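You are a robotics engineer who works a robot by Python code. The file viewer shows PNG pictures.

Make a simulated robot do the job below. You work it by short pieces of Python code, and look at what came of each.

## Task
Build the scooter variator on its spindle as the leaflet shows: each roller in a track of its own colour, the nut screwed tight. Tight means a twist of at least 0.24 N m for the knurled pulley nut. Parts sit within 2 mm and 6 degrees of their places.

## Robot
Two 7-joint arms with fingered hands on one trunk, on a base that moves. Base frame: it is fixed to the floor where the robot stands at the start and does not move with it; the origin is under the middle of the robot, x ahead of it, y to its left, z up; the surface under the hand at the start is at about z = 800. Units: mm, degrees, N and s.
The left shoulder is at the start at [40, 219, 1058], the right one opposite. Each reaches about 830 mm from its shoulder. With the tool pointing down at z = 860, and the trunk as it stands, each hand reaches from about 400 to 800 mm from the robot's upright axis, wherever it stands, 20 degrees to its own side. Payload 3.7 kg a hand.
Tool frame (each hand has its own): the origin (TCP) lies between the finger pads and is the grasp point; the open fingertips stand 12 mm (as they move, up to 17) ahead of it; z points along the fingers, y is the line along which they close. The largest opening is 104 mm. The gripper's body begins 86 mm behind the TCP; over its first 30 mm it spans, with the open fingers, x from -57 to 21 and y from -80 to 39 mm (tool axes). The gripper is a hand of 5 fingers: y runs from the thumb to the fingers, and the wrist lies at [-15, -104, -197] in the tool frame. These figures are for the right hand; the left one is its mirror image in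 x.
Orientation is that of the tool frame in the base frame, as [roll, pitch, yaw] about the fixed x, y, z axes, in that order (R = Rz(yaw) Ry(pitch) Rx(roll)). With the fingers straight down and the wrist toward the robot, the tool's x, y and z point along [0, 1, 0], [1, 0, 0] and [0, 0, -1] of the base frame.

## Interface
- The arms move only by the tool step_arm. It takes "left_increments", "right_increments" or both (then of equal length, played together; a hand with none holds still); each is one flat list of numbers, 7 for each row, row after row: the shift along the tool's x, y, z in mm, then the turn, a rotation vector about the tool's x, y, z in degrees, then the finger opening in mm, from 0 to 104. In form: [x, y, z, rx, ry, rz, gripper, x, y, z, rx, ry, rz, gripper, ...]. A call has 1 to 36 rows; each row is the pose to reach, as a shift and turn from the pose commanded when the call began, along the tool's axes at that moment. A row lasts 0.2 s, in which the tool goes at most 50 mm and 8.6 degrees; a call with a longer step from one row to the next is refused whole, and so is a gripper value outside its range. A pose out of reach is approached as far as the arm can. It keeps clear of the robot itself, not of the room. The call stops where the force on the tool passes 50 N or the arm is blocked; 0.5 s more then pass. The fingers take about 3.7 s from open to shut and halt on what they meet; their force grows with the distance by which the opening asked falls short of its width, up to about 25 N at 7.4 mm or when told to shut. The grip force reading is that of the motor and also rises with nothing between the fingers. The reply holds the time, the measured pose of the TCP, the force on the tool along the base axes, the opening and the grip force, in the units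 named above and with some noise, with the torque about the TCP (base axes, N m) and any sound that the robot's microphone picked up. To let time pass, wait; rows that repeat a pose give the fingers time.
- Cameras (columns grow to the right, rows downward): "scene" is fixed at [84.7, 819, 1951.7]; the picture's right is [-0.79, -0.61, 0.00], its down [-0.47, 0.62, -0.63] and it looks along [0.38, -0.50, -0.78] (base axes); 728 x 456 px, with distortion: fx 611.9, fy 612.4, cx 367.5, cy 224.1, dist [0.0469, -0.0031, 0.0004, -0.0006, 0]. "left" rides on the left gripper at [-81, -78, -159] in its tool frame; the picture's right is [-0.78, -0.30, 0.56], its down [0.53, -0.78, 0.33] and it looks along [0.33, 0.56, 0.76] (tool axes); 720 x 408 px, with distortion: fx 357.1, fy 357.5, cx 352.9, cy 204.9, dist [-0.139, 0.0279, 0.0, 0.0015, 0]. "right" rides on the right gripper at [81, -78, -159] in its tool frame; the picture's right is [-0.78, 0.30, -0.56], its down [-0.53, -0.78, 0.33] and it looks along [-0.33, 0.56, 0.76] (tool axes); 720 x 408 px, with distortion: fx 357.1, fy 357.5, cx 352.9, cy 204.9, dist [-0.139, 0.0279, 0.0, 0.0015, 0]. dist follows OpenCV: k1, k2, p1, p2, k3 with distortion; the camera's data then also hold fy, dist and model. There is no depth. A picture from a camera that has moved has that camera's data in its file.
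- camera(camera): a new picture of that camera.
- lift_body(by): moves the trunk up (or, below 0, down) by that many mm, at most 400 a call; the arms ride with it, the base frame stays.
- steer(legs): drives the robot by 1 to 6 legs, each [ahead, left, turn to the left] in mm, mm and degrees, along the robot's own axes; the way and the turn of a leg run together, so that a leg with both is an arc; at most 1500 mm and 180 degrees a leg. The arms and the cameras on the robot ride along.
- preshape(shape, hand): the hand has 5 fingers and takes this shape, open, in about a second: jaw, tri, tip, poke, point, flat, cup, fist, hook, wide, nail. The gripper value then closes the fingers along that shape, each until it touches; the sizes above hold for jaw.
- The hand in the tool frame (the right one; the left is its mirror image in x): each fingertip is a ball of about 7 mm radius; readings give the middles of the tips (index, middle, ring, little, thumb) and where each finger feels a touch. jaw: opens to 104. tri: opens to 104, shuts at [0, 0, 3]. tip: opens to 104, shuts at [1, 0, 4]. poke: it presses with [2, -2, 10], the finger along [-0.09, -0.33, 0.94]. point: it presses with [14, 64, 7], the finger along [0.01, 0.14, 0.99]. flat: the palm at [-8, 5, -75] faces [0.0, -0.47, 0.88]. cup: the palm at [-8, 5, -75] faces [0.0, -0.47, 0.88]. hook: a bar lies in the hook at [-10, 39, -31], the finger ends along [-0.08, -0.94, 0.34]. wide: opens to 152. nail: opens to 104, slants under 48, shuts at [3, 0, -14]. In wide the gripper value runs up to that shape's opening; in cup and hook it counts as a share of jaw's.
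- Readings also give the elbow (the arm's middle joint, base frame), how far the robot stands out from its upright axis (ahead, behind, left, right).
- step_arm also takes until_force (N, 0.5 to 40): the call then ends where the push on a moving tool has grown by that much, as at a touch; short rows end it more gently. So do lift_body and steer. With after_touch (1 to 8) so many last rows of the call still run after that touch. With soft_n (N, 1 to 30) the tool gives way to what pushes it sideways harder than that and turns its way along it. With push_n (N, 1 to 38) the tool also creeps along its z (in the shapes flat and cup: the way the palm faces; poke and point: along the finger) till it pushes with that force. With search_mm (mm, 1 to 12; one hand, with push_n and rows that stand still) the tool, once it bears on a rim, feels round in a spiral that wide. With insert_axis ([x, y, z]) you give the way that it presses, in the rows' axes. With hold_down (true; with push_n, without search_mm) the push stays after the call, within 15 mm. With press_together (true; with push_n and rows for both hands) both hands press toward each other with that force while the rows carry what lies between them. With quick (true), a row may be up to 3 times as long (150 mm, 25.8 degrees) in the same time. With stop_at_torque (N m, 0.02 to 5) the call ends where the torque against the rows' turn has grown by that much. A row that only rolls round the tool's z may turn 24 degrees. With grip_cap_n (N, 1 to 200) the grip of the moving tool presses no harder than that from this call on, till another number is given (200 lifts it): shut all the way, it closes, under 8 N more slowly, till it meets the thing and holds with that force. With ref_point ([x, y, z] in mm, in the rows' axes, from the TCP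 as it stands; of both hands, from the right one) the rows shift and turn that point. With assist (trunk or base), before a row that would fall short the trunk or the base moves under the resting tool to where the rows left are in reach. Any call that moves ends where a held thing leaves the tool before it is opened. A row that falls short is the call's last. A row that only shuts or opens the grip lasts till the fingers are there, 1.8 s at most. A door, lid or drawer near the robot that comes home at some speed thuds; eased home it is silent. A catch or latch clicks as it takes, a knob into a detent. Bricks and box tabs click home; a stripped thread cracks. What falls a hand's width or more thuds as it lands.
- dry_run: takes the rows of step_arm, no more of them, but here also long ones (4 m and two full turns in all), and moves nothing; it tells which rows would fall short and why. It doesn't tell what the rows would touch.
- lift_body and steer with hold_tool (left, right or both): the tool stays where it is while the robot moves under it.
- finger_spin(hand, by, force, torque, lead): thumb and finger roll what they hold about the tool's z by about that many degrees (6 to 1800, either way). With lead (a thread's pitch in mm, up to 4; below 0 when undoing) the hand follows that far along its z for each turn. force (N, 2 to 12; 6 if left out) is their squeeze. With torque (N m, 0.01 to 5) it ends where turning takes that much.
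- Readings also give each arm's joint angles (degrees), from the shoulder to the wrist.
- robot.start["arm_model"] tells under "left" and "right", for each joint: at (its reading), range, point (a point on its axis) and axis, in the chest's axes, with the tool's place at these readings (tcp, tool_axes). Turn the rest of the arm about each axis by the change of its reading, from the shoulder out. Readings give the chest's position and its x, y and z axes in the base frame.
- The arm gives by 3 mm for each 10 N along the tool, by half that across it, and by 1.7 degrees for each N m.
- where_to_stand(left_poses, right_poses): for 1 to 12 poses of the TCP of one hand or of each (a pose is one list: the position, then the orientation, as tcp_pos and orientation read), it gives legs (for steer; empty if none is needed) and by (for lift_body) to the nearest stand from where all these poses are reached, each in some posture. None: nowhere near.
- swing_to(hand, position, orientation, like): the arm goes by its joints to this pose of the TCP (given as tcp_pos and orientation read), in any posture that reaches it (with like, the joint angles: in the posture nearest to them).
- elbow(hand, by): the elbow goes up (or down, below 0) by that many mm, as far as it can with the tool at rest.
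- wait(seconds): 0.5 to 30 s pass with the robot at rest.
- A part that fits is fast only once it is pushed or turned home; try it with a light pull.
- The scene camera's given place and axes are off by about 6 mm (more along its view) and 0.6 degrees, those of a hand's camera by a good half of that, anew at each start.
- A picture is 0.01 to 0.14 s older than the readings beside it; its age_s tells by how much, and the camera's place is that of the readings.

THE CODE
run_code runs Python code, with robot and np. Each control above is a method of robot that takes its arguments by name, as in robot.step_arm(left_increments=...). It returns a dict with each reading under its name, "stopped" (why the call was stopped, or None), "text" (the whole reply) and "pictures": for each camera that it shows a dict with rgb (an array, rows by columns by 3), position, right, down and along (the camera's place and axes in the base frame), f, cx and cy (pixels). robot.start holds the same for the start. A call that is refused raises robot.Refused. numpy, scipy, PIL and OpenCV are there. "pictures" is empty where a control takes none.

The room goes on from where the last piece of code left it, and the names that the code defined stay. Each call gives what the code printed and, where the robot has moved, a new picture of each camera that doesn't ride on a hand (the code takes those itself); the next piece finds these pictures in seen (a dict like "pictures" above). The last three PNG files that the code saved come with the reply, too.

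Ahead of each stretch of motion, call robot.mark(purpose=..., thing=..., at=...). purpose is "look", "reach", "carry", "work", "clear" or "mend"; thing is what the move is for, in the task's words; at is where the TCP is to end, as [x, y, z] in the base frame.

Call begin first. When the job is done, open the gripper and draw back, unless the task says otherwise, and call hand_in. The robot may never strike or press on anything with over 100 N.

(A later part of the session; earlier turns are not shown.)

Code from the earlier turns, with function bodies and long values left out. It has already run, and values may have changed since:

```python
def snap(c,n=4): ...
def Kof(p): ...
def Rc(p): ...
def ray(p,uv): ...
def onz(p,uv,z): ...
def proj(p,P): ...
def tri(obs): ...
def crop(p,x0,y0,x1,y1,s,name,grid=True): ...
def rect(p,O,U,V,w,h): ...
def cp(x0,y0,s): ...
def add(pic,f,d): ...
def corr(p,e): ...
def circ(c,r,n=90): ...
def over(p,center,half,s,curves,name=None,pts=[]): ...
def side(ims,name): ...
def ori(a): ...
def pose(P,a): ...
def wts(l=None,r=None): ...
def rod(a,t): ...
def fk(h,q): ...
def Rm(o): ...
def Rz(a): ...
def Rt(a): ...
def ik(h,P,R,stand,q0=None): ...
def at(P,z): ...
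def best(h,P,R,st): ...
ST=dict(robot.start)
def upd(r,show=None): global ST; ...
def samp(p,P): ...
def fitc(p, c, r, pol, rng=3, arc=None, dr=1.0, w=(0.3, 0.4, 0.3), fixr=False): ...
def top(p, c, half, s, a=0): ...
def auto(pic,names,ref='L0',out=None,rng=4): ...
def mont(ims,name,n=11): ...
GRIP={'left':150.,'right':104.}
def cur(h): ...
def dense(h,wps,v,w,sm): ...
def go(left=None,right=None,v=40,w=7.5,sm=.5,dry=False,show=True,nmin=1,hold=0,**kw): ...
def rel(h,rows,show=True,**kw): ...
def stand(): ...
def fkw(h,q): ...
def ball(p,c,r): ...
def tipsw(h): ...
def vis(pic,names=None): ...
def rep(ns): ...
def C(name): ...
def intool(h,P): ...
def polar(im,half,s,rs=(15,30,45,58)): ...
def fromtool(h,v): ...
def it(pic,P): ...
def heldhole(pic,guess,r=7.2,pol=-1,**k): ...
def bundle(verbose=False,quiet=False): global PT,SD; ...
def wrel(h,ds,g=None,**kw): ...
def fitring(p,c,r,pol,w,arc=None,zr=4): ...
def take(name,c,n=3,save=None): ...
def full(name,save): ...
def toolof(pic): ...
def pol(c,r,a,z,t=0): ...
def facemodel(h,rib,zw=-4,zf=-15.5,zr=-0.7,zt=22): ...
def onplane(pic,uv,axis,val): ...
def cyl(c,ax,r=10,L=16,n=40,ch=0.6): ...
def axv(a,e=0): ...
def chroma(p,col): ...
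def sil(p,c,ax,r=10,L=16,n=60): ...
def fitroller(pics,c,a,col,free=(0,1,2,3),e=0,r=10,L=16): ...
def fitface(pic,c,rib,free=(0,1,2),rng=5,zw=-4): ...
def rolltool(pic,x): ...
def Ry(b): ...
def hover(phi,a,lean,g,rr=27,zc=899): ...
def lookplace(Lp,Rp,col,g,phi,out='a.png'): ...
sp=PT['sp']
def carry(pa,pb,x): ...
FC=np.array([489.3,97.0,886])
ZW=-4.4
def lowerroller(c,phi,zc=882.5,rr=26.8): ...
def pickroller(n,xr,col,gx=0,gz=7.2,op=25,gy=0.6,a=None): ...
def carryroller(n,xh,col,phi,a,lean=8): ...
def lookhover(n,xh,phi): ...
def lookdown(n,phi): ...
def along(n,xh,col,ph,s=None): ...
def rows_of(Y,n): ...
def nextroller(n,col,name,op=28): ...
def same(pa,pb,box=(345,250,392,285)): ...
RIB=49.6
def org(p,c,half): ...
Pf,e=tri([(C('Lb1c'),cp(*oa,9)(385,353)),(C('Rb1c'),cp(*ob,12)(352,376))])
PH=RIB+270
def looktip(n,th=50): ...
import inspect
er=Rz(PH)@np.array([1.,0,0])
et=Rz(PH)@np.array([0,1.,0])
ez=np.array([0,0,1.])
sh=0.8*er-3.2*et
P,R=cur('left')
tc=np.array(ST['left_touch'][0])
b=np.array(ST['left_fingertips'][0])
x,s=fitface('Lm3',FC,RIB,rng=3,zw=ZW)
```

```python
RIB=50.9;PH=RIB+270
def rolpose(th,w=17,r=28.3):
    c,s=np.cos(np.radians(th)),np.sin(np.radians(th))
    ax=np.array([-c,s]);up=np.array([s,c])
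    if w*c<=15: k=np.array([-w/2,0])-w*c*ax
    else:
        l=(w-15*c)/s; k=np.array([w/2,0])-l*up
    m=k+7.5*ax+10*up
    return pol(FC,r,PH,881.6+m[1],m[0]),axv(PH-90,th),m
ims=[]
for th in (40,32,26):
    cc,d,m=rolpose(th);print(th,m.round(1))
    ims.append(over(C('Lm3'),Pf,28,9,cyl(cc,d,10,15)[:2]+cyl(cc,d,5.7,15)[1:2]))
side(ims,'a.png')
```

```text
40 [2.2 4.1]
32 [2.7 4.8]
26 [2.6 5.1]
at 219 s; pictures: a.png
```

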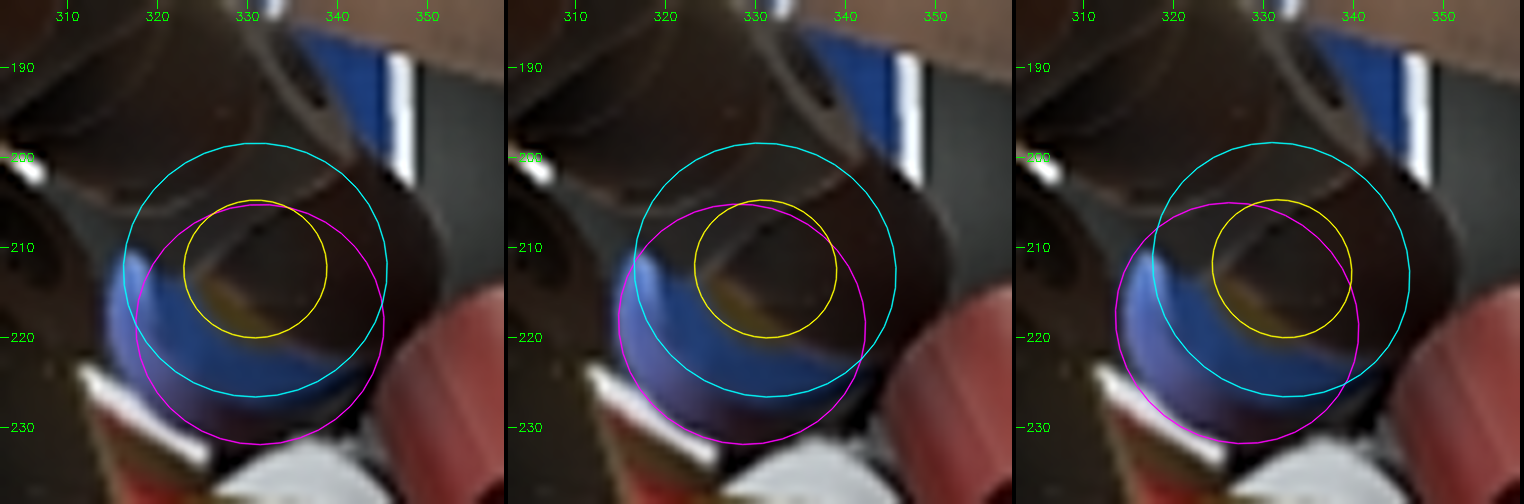

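```python
r=wrel('left',[0.5*et-1*ez,1.0*et-2*ez,1.5*et-2.5*ez],until_force=2.5)
looktip('4',30)
x,s=fitface('Lm4',FC,RIB,rng=3,zw=ZW);RIB=x[2];PH=RIB+270
ims=[]
for th in (32,26,18):
    cc,d,m=rolpose(th);ims.append(over(C('Lm4'),Pf,28,9,cyl(cc,d,10,15)[:2]+cyl(cc,d,5.7,15)[1:2]))
side(ims,'b.png')
```

```text
left t 221.5 stop None pos [461.3, 80.9, 888.9] ori [179.8, -14.7, 75.0] F [-1.1, 0.0, 1.8] T [-0.03, -0.05, -0.02] w 71.4 gf 0.1
   tips [[-0.1, 42.1, 3.7], [9.5, -2.8, -46.4], [24.6, -7.6, -55.0], [35.9, -8.5, -62.4], [-0.2, -43.8, 3.4]] q [109.3, 6.3, -99.9, 120.6, 71.7, -98.6, 104.8]
   extra {'left_touch': [[1.3, 46.1, 11.0], None, None, None, None], "left joints allow a turn about the tool's z of": [250.0, -90.0]}
Lm4 face [489.   96.7  52.8] 0.51
Rm4 face [490.1  97.6  53. ] 0.41
tip r,t,z-wall [ 26.6 -11.8   3.8]
at 222 s; pictures: scene, a.png, b.png
```

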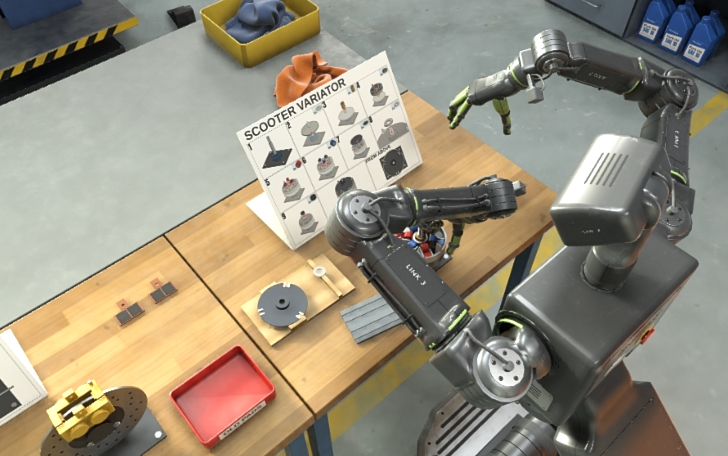

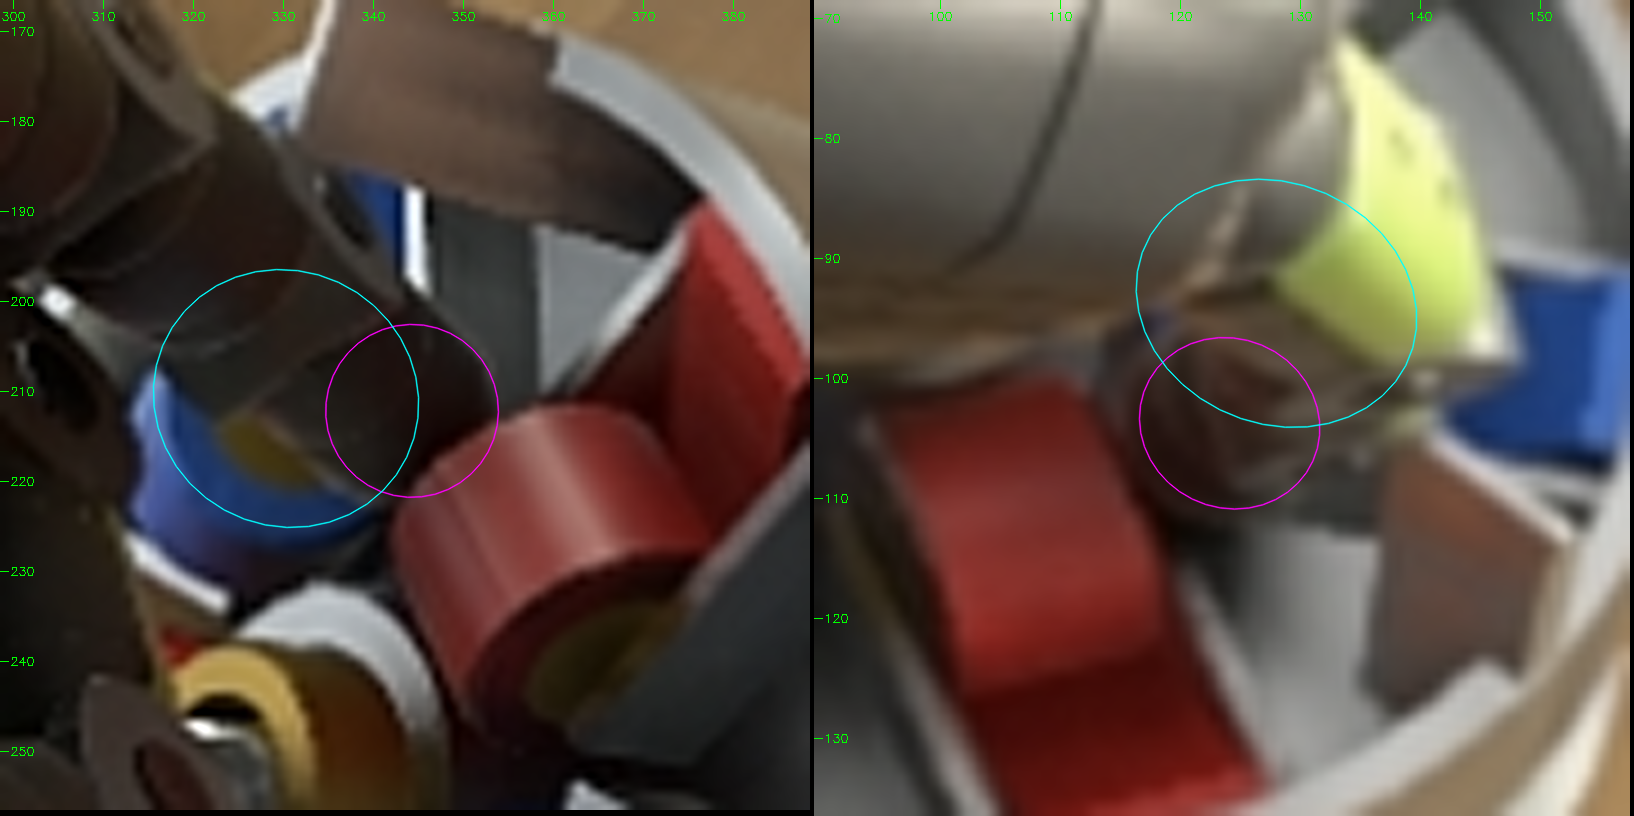

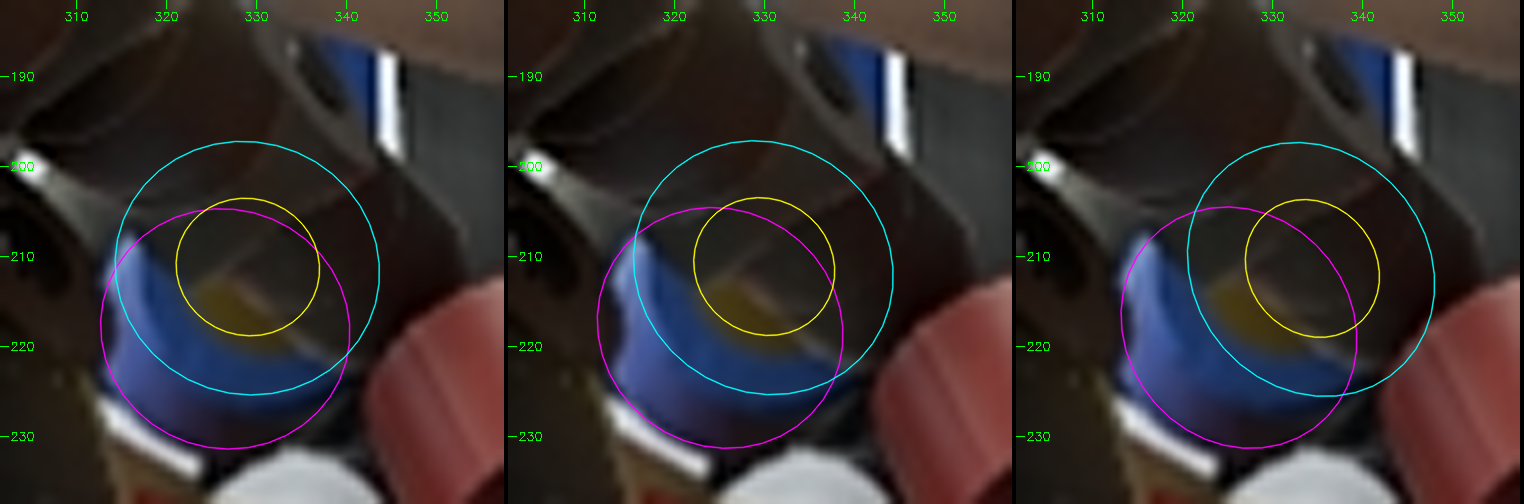

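```python
r=wrel('left',[-0.8*et+1*ez,-1.8*et+2.5*ez,-2*et+7*ez,-2*et+14*ez,-1*et+21*ez,0*et+24*ez])
looktip('5',25)
x,s=fitface('Lm5',FC,RIB,rng=3,zw=ZW);RIB=x[2];PH=RIB+270
side([over(C(k),Pf,hf,s_,[]) for k,hf,s_ in(('Lm5',45,9),('Rm5',34,12))],'a.png')
```

```text
left t 225.8 stop None pos [461.3, 81.2, 912.7] ori [179.9, -14.7, 75.0] F [0.0, 0.4, -0.2] T [-0.02, 0.02, 0.02] w 70.4 gf 0.1
   tips [[-0.1, 42.1, 3.7], [9.5, -2.8, -46.4], [24.6, -7.6, -55.0], [35.9, -8.5, -62.4], [-0.2, -43.8, 3.4]] q [112.4, 7.1, -97.3, 120.0, 75.5, -99.0, 102.8]
   extra {"left joints allow a turn about the tool's z of": [240.0, -90.0]}
Lm5 face [489.   97.9  56.2] 0.95
Rm5 face [490.3  97.   55.6] 0.51
tip r,t,z-wall [ 26.8 -13.4  27.6]
at 227 s; pictures: scene, a.png
```

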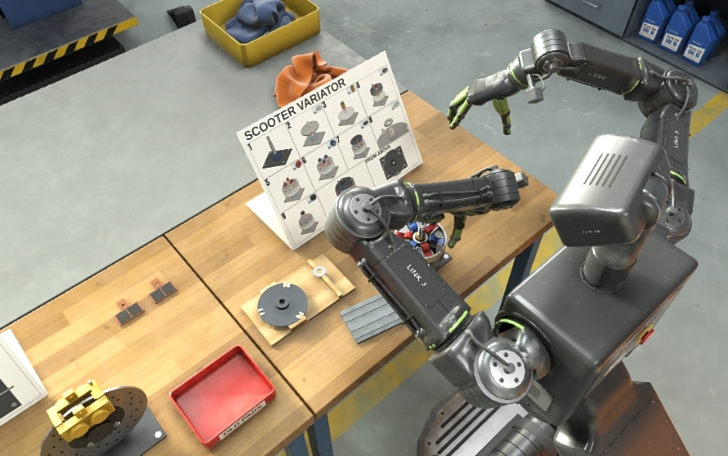

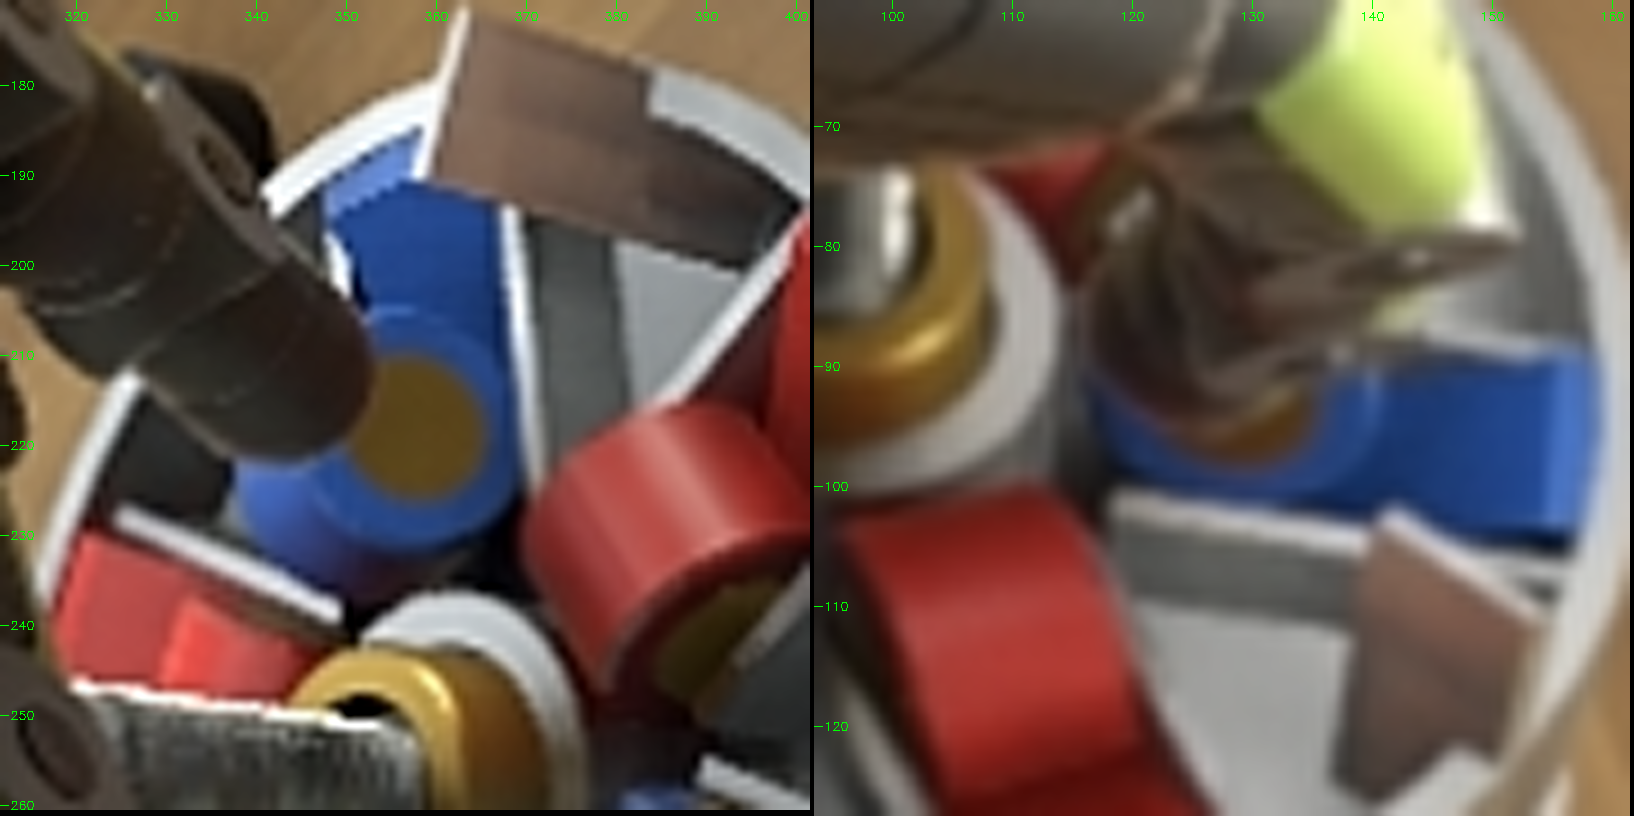

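```python
RIB=55.9;PH=RIB+270
er=Rz(PH)@np.array([1.,0,0]);et=Rz(PH)@np.array([0,1.,0])
ims=[];ims2=[]
for th in (27,24,20):
    cc,d,m=rolpose(th,r=28);ims.append(over(C('Lm5'),Pf,28,9,cyl(cc,d,10,15)[:2]+cyl(cc,d,5.7,15)[1:2]))
    ims2.append(over(C('Rm5'),Pf,25,10,cyl(cc,d,10,15)[:2]+cyl(cc,d,5.7,15)[1:2]))
side(ims,'a.png');side(ims2,'b.png')
P,R=cur('left');x,s=fitface('Lm5',FC,RIB,rng=3,zw=ZW)
b=tipsw('left')[0]+np.array([.3,-.9,0]);print((Rz(-PH)@(b-at(FC,881.6))).round(1))
print('spindle in tool at deepest earlier',(R.T@(sp-np.array([461.3,80.9,888.9]))).round(1))
for t,z in((-13.4,27.6),(-4,27),(5,25),(4.9,21.2),(1,18.9),(-1,15)):
    d=pol(FC,28,PH,881.6+z,t)-b
    th_=tipsw('left')[4]+d
    print(t,z,'sp in tool',(R.T@(sp-P-d)).round(1),'thumb r,az,z',np.hypot(*(th_-at(FC,0))[:2]).round(1),np.degrees(np.arctan2(*(th_-at(FC,0))[1::-1])).round(0),th_[2].round(1),[ (R.T@(pol(FC,rr,RIB+120*k,905)-P-d)).round(0) for k in range(3) for rr in(45,58)])
full('Lm5','c.png')
```

```text
[ 25.9 -14.8  27.6]
spindle in tool at deepest earlier [ 31.7  23.6 -27. ]
-13.4 27.6 sp in tool [24.8 21.2 -4.2] thumb r,az,z 67.7 -177.0 909.3 [array([60., 35., 24.]), array([72., 39., 27.]), array([ 11., -24.,  11.]), array([  9., -36.,  10.]), array([-14.,  50.,   4.]), array([-23.,  59.,   2.])]
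-4 27 sp in tool [16.3 18.1 -7.1] thumb r,az,z 62.5 176.0 908.7 [array([52., 32., 21.]), array([64., 36., 24.]), array([  3., -27.,   8.]), array([  0., -39.,   7.]), array([-22.,  47.,   2.]), array([-32.,  55.,  -1.])]
5 25 sp in tool [  8.6  15.2 -11.2] thumb r,az,z 58.5 169.0 906.7 [array([44., 29., 17.]), array([56., 33., 20.]), array([ -5., -30.,   4.]), array([ -8., -42.,   3.]), array([-30.,  44.,  -2.]), array([-39.,  53.,  -5.])]
4.9 21.2 sp in tool [  9.7  15.2 -14.8] thumb r,az,z 58.5 169.0 902.9 [array([45., 29., 13.]), array([57., 34., 16.]), array([ -4., -30.,   0.]), array([ -7., -42.,  -0.]), array([-29.,  44.,  -6.]), array([-38.,  53.,  -9.])]
1 18.9 sp in tool [ 13.8  16.5 -16.1] thumb r,az,z 60.1 172.0 900.6 [array([49., 31., 12.]), array([61., 35., 15.]), array([ -0., -28.,  -1.]), array([ -2., -41.,  -2.]), array([-25.,  45.,  -7.]), array([-34.,  54., -10.])]
-1 15 sp in tool [ 16.7  17.2 -19.4] thumb r,az,z 61.0 174.0 896.7 [array([52., 31.,  9.]), array([64., 35., 12.]), array([  3., -28.,  -4.]), array([  0., -40.,  -5.]), array([-22.,  46., -11.]), array([-31.,  54., -13.])]
at 227 s; pictures: a.png, b.png, c.png
```

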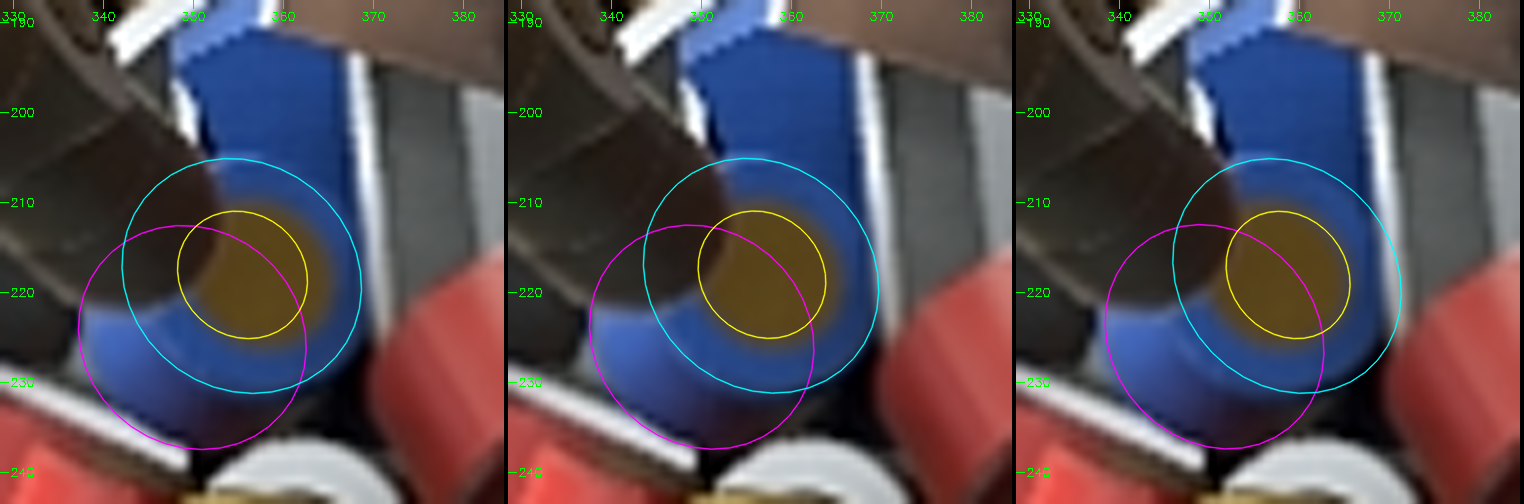

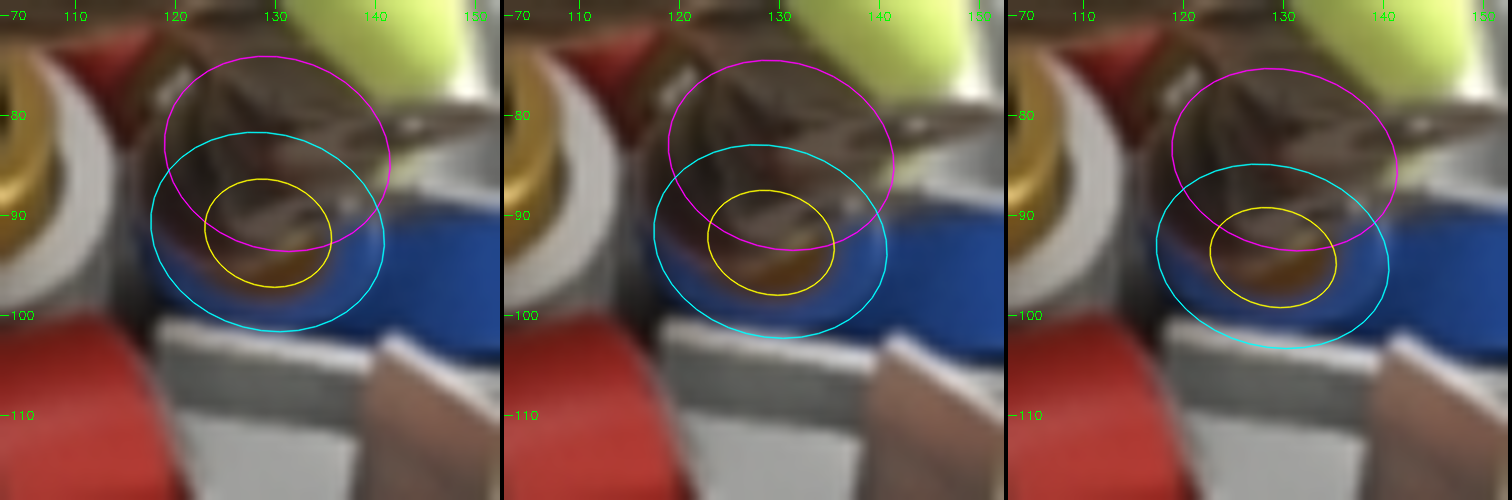

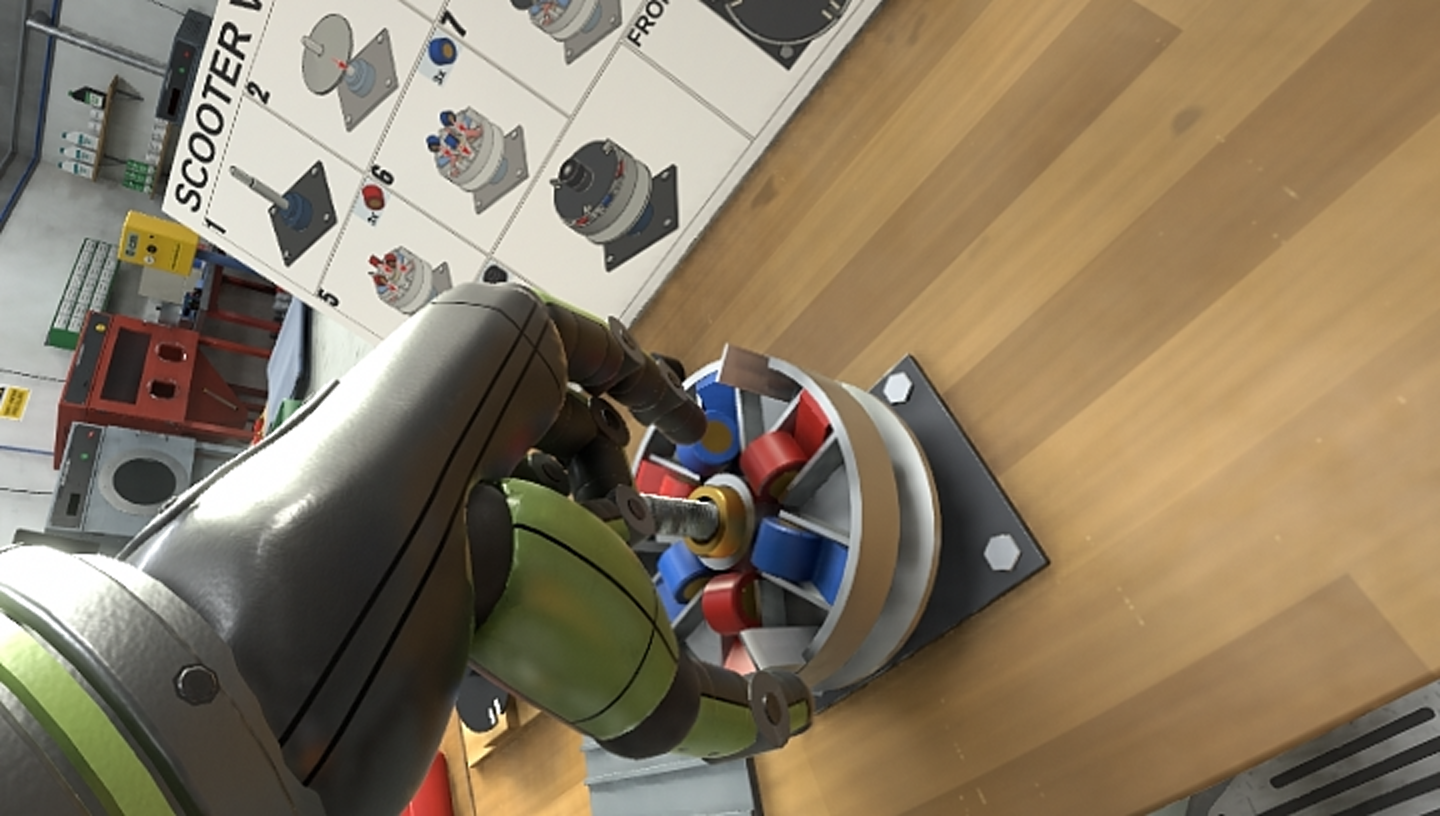

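```python
P,R=cur('left');bt=np.array(ST['left_fingertips'][0]);off=np.array([.3,-.9,0])
R2=Rz(25)@R
def tcpfor(t,z,r=28.5): return pol(FC,r,PH,881.6+z,t)-off-R2@bt
for t,z in((5,26),(4.9,21.2),(1,18.9),(-1,15)):
    P2=tcpfor(t,z);th_=P2+R2@np.array(ST['left_fingertips'][4])
    print(t,z,'sp in tool',(R2.T@(sp-P2)).round(1),'thumb r,az,z',np.hypot(*(th_-at(FC,0))[:2]).round(1),np.degrees(np.arctan2(*(th_-at(FC,0))[1::-1])).round(0),th_[2].round(1))
go(left=[(tcpfor(4,27),R2,72)],dry=True)
```

```text
5 26 sp in tool [19.3 19.3 -7.3] thumb r,az,z 64.0 -156.0 907.7
4.9 21.2 sp in tool [ 20.6  19.4 -11.9] thumb r,az,z 64.1 -156.0 902.9
1 18.9 sp in tool [ 23.9  22.1 -13.5] thumb r,az,z 67.4 -154.0 900.6
-1 15 sp in tool [ 26.3  23.5 -16.9] thumb r,az,z 69.1 -153.0 896.7
6 rows: every row is in reach
left fingertips at the last pose, as now bent (base frame): [[514.0, 86.0, 909.0], [470.0, 74.0, 960.0], [464.0, 86.0, 972.0], [462.0, 95.0, 982.0], [429.0, 71.0, 909.0]]
at 229 s; pictures: scene
```

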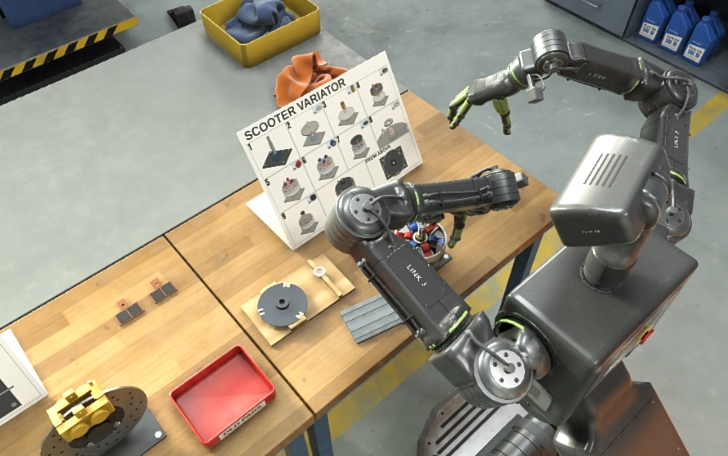

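```python
robot.mark(purpose='mend',thing='blue roller',at=list(tcpfor(-1,16).round(1)))
go(left=[(tcpfor(4,27),R2,72)])
b=looktip('6',23)
cc,d,m=rolpose(23,r=28)
side([over(C(k),b,hf,s_,[ball(C(k),b,6)]+cyl(cc,d,10,15)[:2]) for k,hf,s_ in(('Lm6',45,9),('Rm6',34,12))],'a.png')
```

```text
left t 230.4 stop None pos [473.3, 77.5, 911.9] ori [180.0, -14.8, 99.7] F [0.1, -0.1, 0.2] T [-0.02, -0.01, 0.0] w 70.4 gf 0.1
   tips [[-0.1, 42.1, 3.7], [9.5, -2.8, -46.4], [24.6, -7.6, -55.0], [35.9, -8.5, -62.4], [-0.2, -43.8, 3.4]] q [117.0, -0.3, -103.6, 107.1, 88.7, -101.5, 118.6]
   extra {"left joints allow a turn about the tool's z of": [230.0, -80.0]}
Lm6 face [489.2  96.8  56.4] 0.78
Rm6 face [489.9  97.6  56. ] 0.52
tip r,t,z-wall [27.5  4.8 26.7]
at 231 s; pictures: scene, a.png
```

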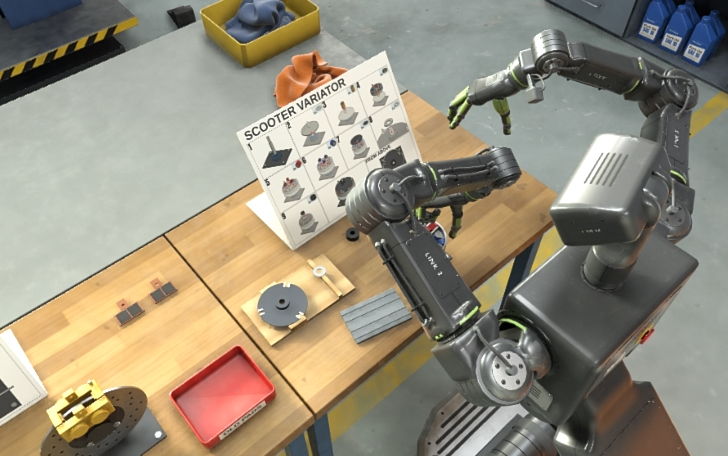

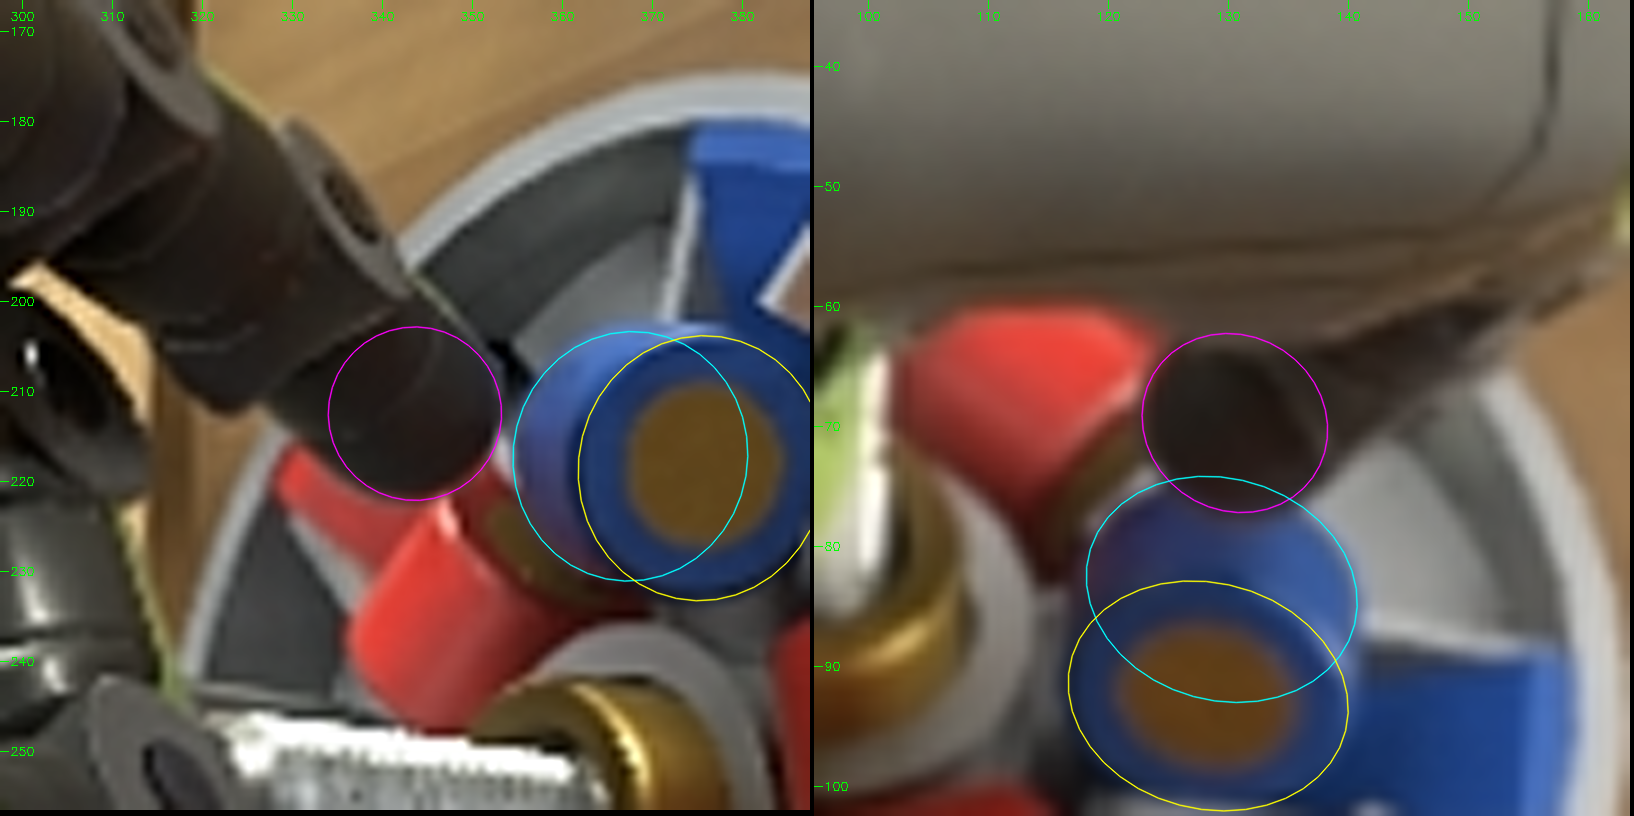

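```python
path=[(4.3,24),(3.5,22),(2.2,20.5),(0.8,19),(-0.4,17.5),(-1,16)]
r=wrel('left',[(t-4.8)*et+(z-26.7)*ez+.4*er for t,z in path],until_force=3)
b=looktip('7',0)
cc=pol(FC,28,PH,880)
side([over(C(k),b,hf,s_,[ball(C(k),b,6)]+cyl(cc,axv(PH-90),10,15)[:2]) for k,hf,s_ in(('Lm7',45,9),('Rm7',34,12))],'a.png')
```

```text
left t 234.9 stop stopped in row 6 (left hand): the force on the tool changed by as much as was asked; the commanded pose now lies on the row's line, as far along as the tool got pos [471.1, 73.2, 904.1] ori [179.9, -14.8, 99.6] F [0.3, -0.3, 1.8] T [-0.01, -0.1, -0.03] w 71.9 gf 0.1
   tips [[-0.3, 44.2, 4.6], [9.5, -2.8, -46.4], [24.6, -7.6, -55.0], [35.9, -8.5, -62.4], [-0.2, -43.8, 3.4]] q [116.2, -1.5, -104.1, 106.7, 88.1, -101.2, 119.5]
   extra {'left_touch': [[-1.3, 44.7, 9.4], None, None, None, None], "left joints allow a turn about the tool's z of": [230.0, -70.0], 'stopped in row 6 (left hand)': "the force on the tool changed by as much as was asked; the commanded pose now lies on the row's line, as far along as the tool got"}
Lm7 face [488.2  96.5  55.7] 0.58
Rm7 face [489.6  97.7  55.6] 0.45
tip r,t,z-wall [30.2  2.3 18.1]
at 236 s; pictures: scene, a.png
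```

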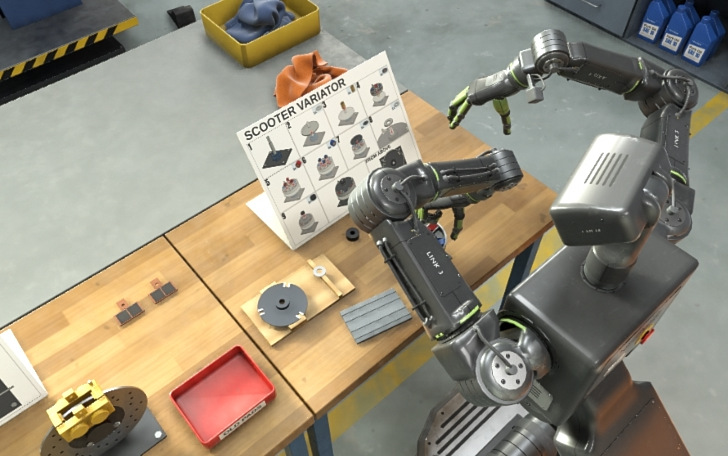

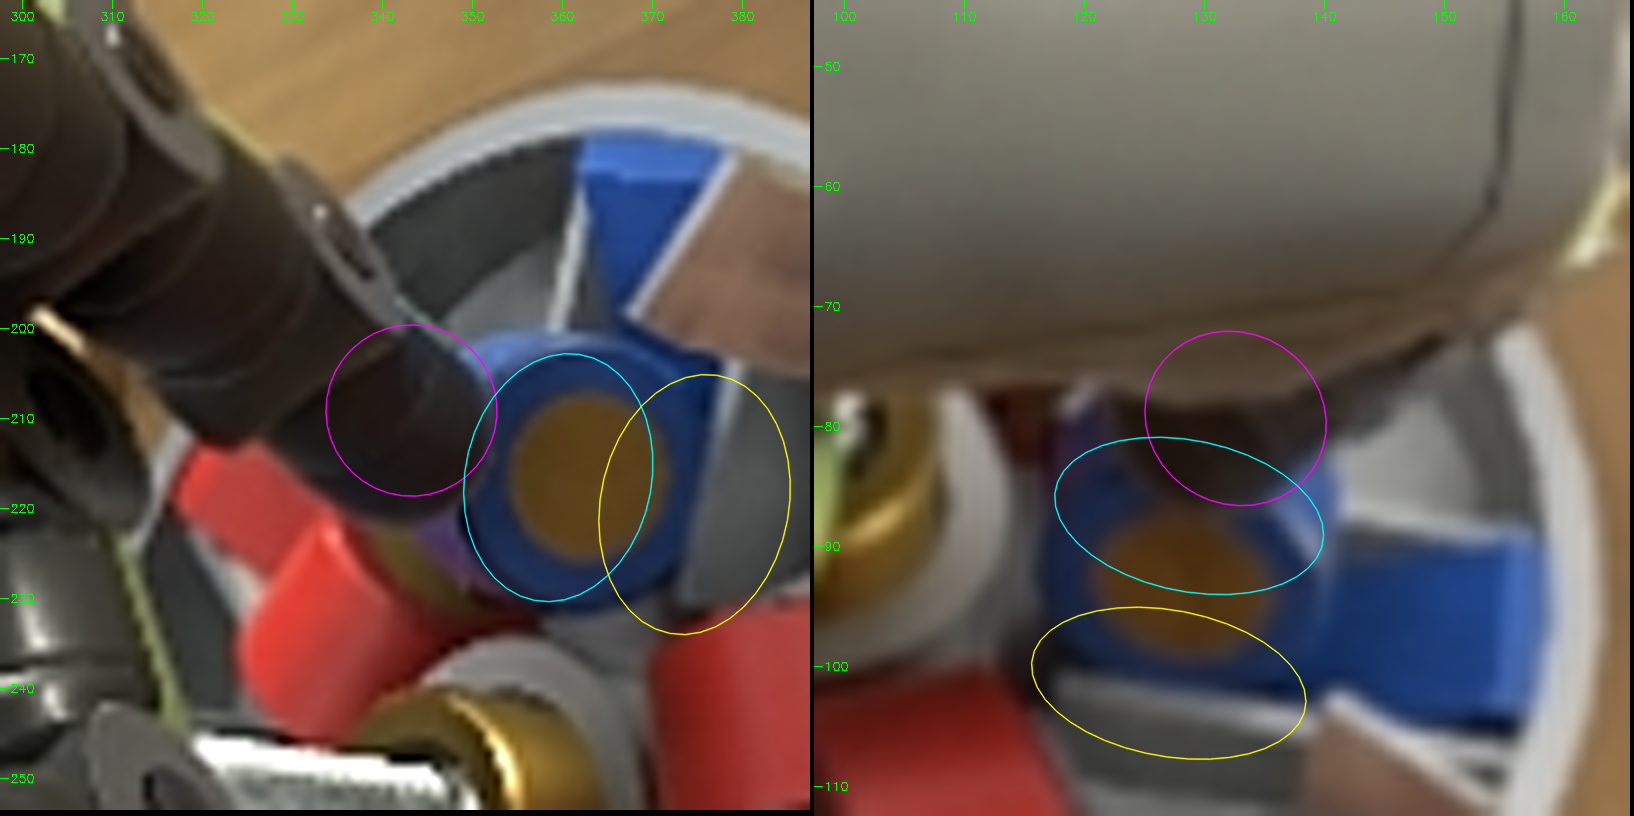

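```python
r=wrel('left',[t*et+z*ez for t,z in[(-1.5,.8),(-3,1.2),(-4.5,.6),(-5,-.8),(-5,-2.3)]],until_force=3)
b=looktip('8',0)
cc=pol(FC,28,PH,880)
side([over(C(k),b,hf,s_,[ball(C(k),b,6)]+cyl(cc,axv(PH-90),10,15)[:2]) for k,hf,s_ in(('Lm8',45,9),('Rm8',34,12))],'a.png')
```

```text
left t 239.0 stop None pos [468.3, 69.3, 901.8] ori [180.0, -14.8, 99.6] F [0.2, -0.6, -0.1] T [0.03, -0.01, 0.0] w 68.7 gf 0.1
   tips [[-0.6, 42.9, 3.3], [9.5, -2.8, -46.4], [24.6, -7.6, -55.0], [35.9, -8.5, -62.4], [-0.2, -43.8, 3.4]] q [112.6, -1.6, -101.5, 106.2, 85.7, -104.7, 119.7]
   extra {"left joints allow a turn about the tool's z of": [230.0, -70.0]}
Lm8 face [486.6  95.9  55.8] 0.55
Rm8 face [486.8  96.1  58.9] 0.33
tip r,t,z-wall [30.6 -2.4 16.9]
at 240 s; pictures: scene, a.png
```

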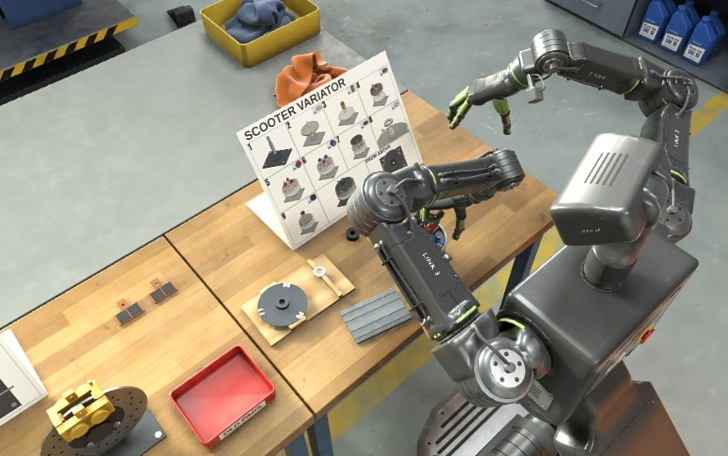

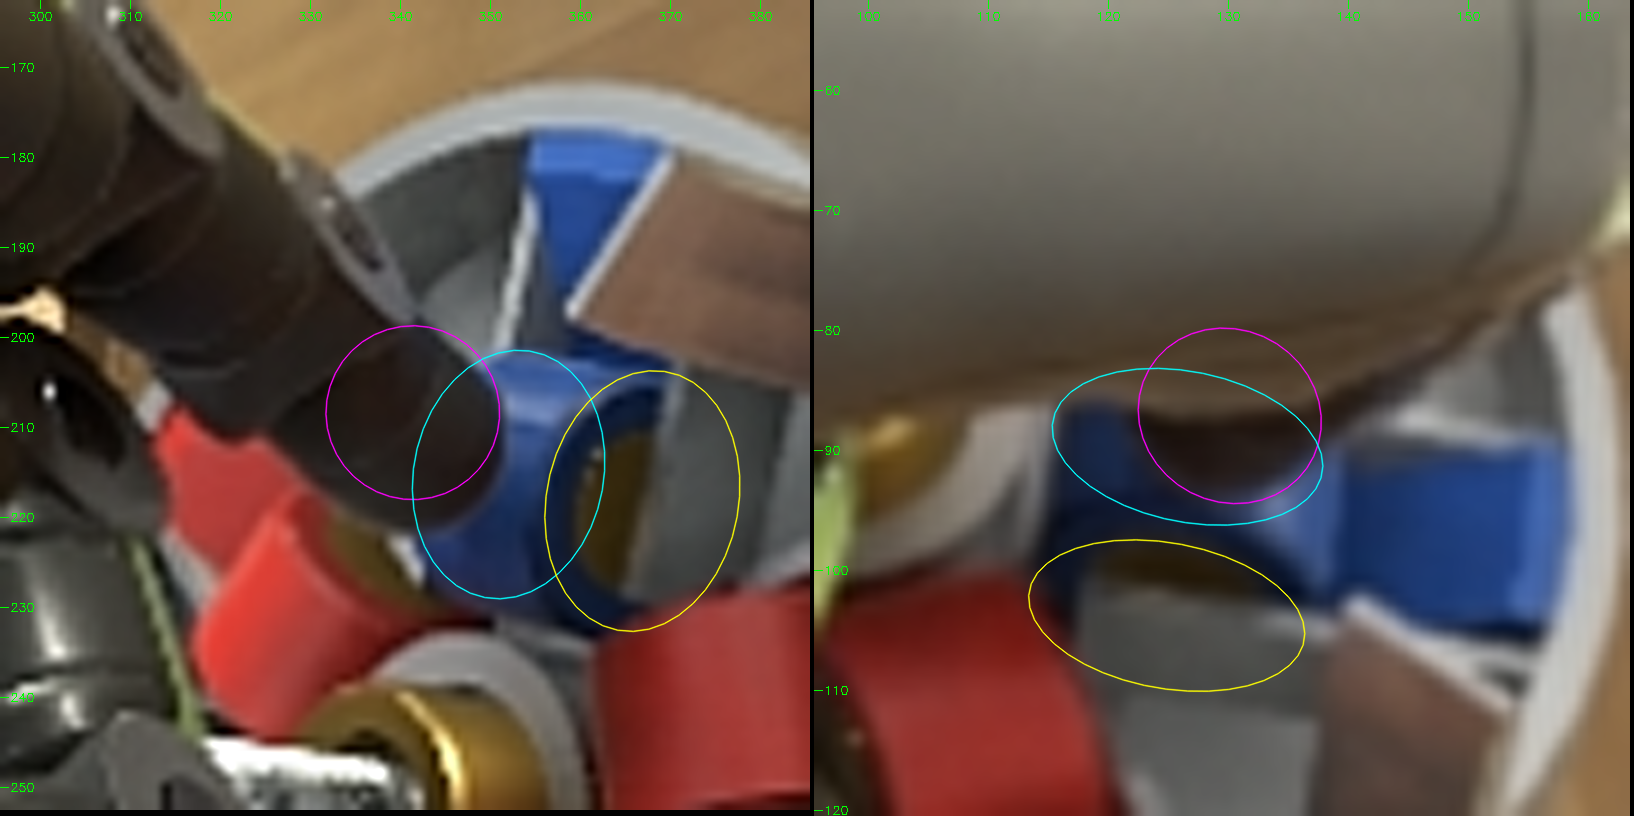

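```python
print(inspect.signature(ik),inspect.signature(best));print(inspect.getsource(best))
print({k:np.round(v,1) for k,v in PT.items()})
for a in (10,0,-10,-20,-30):
    print(a,best('left',at(PT['ramp'],833),Rt(a)) if False else '')
    go(left=[(at(cur('left')[0],945),None,72),(at(PT['ramp'],900),a,72),(at(PT['ramp'],833),a,72)],dry=True)
```

```text
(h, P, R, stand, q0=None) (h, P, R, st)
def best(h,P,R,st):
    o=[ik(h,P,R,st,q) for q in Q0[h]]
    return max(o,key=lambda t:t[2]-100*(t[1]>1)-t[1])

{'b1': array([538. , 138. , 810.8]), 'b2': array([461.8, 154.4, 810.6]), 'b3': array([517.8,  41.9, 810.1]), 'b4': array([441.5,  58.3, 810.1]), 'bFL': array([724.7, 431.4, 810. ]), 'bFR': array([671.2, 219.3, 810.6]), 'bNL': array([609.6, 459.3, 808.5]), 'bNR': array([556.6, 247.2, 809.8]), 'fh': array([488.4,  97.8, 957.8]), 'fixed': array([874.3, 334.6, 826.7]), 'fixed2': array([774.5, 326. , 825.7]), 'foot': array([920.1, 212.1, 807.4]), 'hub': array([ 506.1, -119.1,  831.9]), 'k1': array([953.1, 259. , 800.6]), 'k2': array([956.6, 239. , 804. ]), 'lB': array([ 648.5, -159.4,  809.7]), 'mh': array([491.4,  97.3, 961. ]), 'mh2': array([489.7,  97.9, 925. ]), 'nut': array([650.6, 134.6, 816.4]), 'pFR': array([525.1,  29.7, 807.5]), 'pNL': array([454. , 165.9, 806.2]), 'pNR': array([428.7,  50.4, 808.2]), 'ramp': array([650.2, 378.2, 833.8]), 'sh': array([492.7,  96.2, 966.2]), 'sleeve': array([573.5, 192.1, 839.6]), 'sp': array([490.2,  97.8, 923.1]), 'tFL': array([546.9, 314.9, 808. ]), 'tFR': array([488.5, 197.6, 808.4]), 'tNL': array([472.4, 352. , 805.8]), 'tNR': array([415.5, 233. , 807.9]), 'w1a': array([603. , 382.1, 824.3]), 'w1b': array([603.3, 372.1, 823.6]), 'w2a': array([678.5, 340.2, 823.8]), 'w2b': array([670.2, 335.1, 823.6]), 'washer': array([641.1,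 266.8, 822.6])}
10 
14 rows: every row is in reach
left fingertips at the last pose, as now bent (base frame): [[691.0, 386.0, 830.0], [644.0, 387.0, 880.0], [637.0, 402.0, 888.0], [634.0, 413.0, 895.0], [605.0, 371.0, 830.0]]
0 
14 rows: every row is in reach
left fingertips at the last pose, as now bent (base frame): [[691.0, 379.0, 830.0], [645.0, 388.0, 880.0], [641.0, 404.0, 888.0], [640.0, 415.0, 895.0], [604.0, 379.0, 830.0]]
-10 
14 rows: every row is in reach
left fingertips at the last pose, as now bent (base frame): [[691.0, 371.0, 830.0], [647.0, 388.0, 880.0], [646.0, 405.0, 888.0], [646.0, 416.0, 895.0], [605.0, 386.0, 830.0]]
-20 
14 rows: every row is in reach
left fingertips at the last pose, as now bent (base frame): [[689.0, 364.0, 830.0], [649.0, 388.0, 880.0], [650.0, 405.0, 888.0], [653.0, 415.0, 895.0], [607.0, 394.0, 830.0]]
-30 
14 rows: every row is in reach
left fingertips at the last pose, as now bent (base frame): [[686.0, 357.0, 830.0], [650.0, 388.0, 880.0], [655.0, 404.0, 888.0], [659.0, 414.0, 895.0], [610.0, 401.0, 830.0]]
at 242 s; pictures: scene
```

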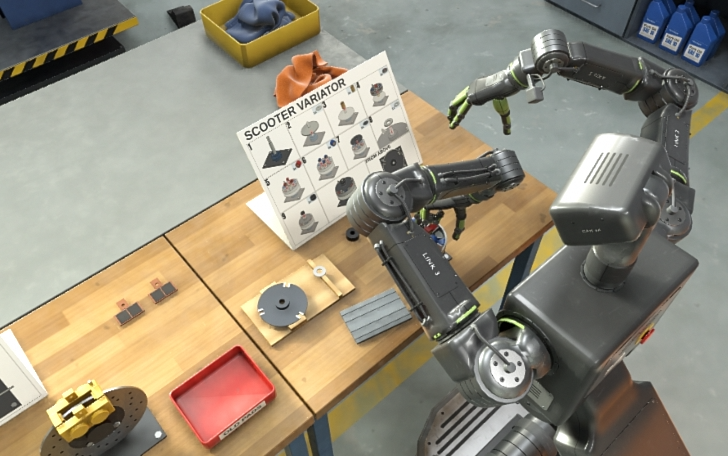

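```python
robot.mark(purpose='reach',thing='ramp plate',at=[650,376,834])
P,R=cur('left')
go(left=[(at(P,955),None,72),(np.array([560,230,950.]),0,85),(at(PT['ramp'],868)+[0,-2.5,0],0,104)],v=42)
r=upd(robot.preshape(shape='tri',hand='left'),'left');GRIP['left']=104
take('Lp1','left',3,'a.png');take('Rp1','right',4)
x,s=fitface('Rp1',FC,RIB,rng=3,zw=ZW);print(x,s)
over(C('Rp1'),at(FC,884),90,6,[],'b.png');
```

```text
left t 245.7 stop None pos [648.3, 376.5, 867.9] ori [180.0, 0.2, 90.3] F [-0.5, -0.4, -0.3] T [-0.01, 0.02, 0.03] w 100.4 gf 0.1
   tips [[-0.2, 58.1, 3.0], [9.5, -2.8, -46.4], [24.6, -7.6, -55.0], [35.9, -8.5, -62.4], [0.0, -58.5, 1.5]] q [114.1, 68.1, -117.4, 116.8, 61.0, -64.6, 68.9]
   extra {"left joints allow a turn about the tool's z of": [210.0, -140.0]}
left t 246.7 stop None pos [648.4, 376.3, 868.1] ori [180.0, 0.2, 90.3] F [0.1, -0.6, -0.4] T [0.0, 0.03, -0.02] w 97.9 gf 0.1
   tips [[-9.4, 53.3, 3.9], [9.0, 52.4, 4.1], [24.6, -7.6, -55.0], [35.9, -8.5, -62.4], [0.0, -58.5, 1.5]] q [114.1, 68.0, -117.4, 116.8, 61.0, -64.6, 68.9]
[488.76455575  98.54547112  55.44429819] 0.9315565824508667
b.png crop 5 0 6
at 249 s; pictures: scene, a.png, b.png
```

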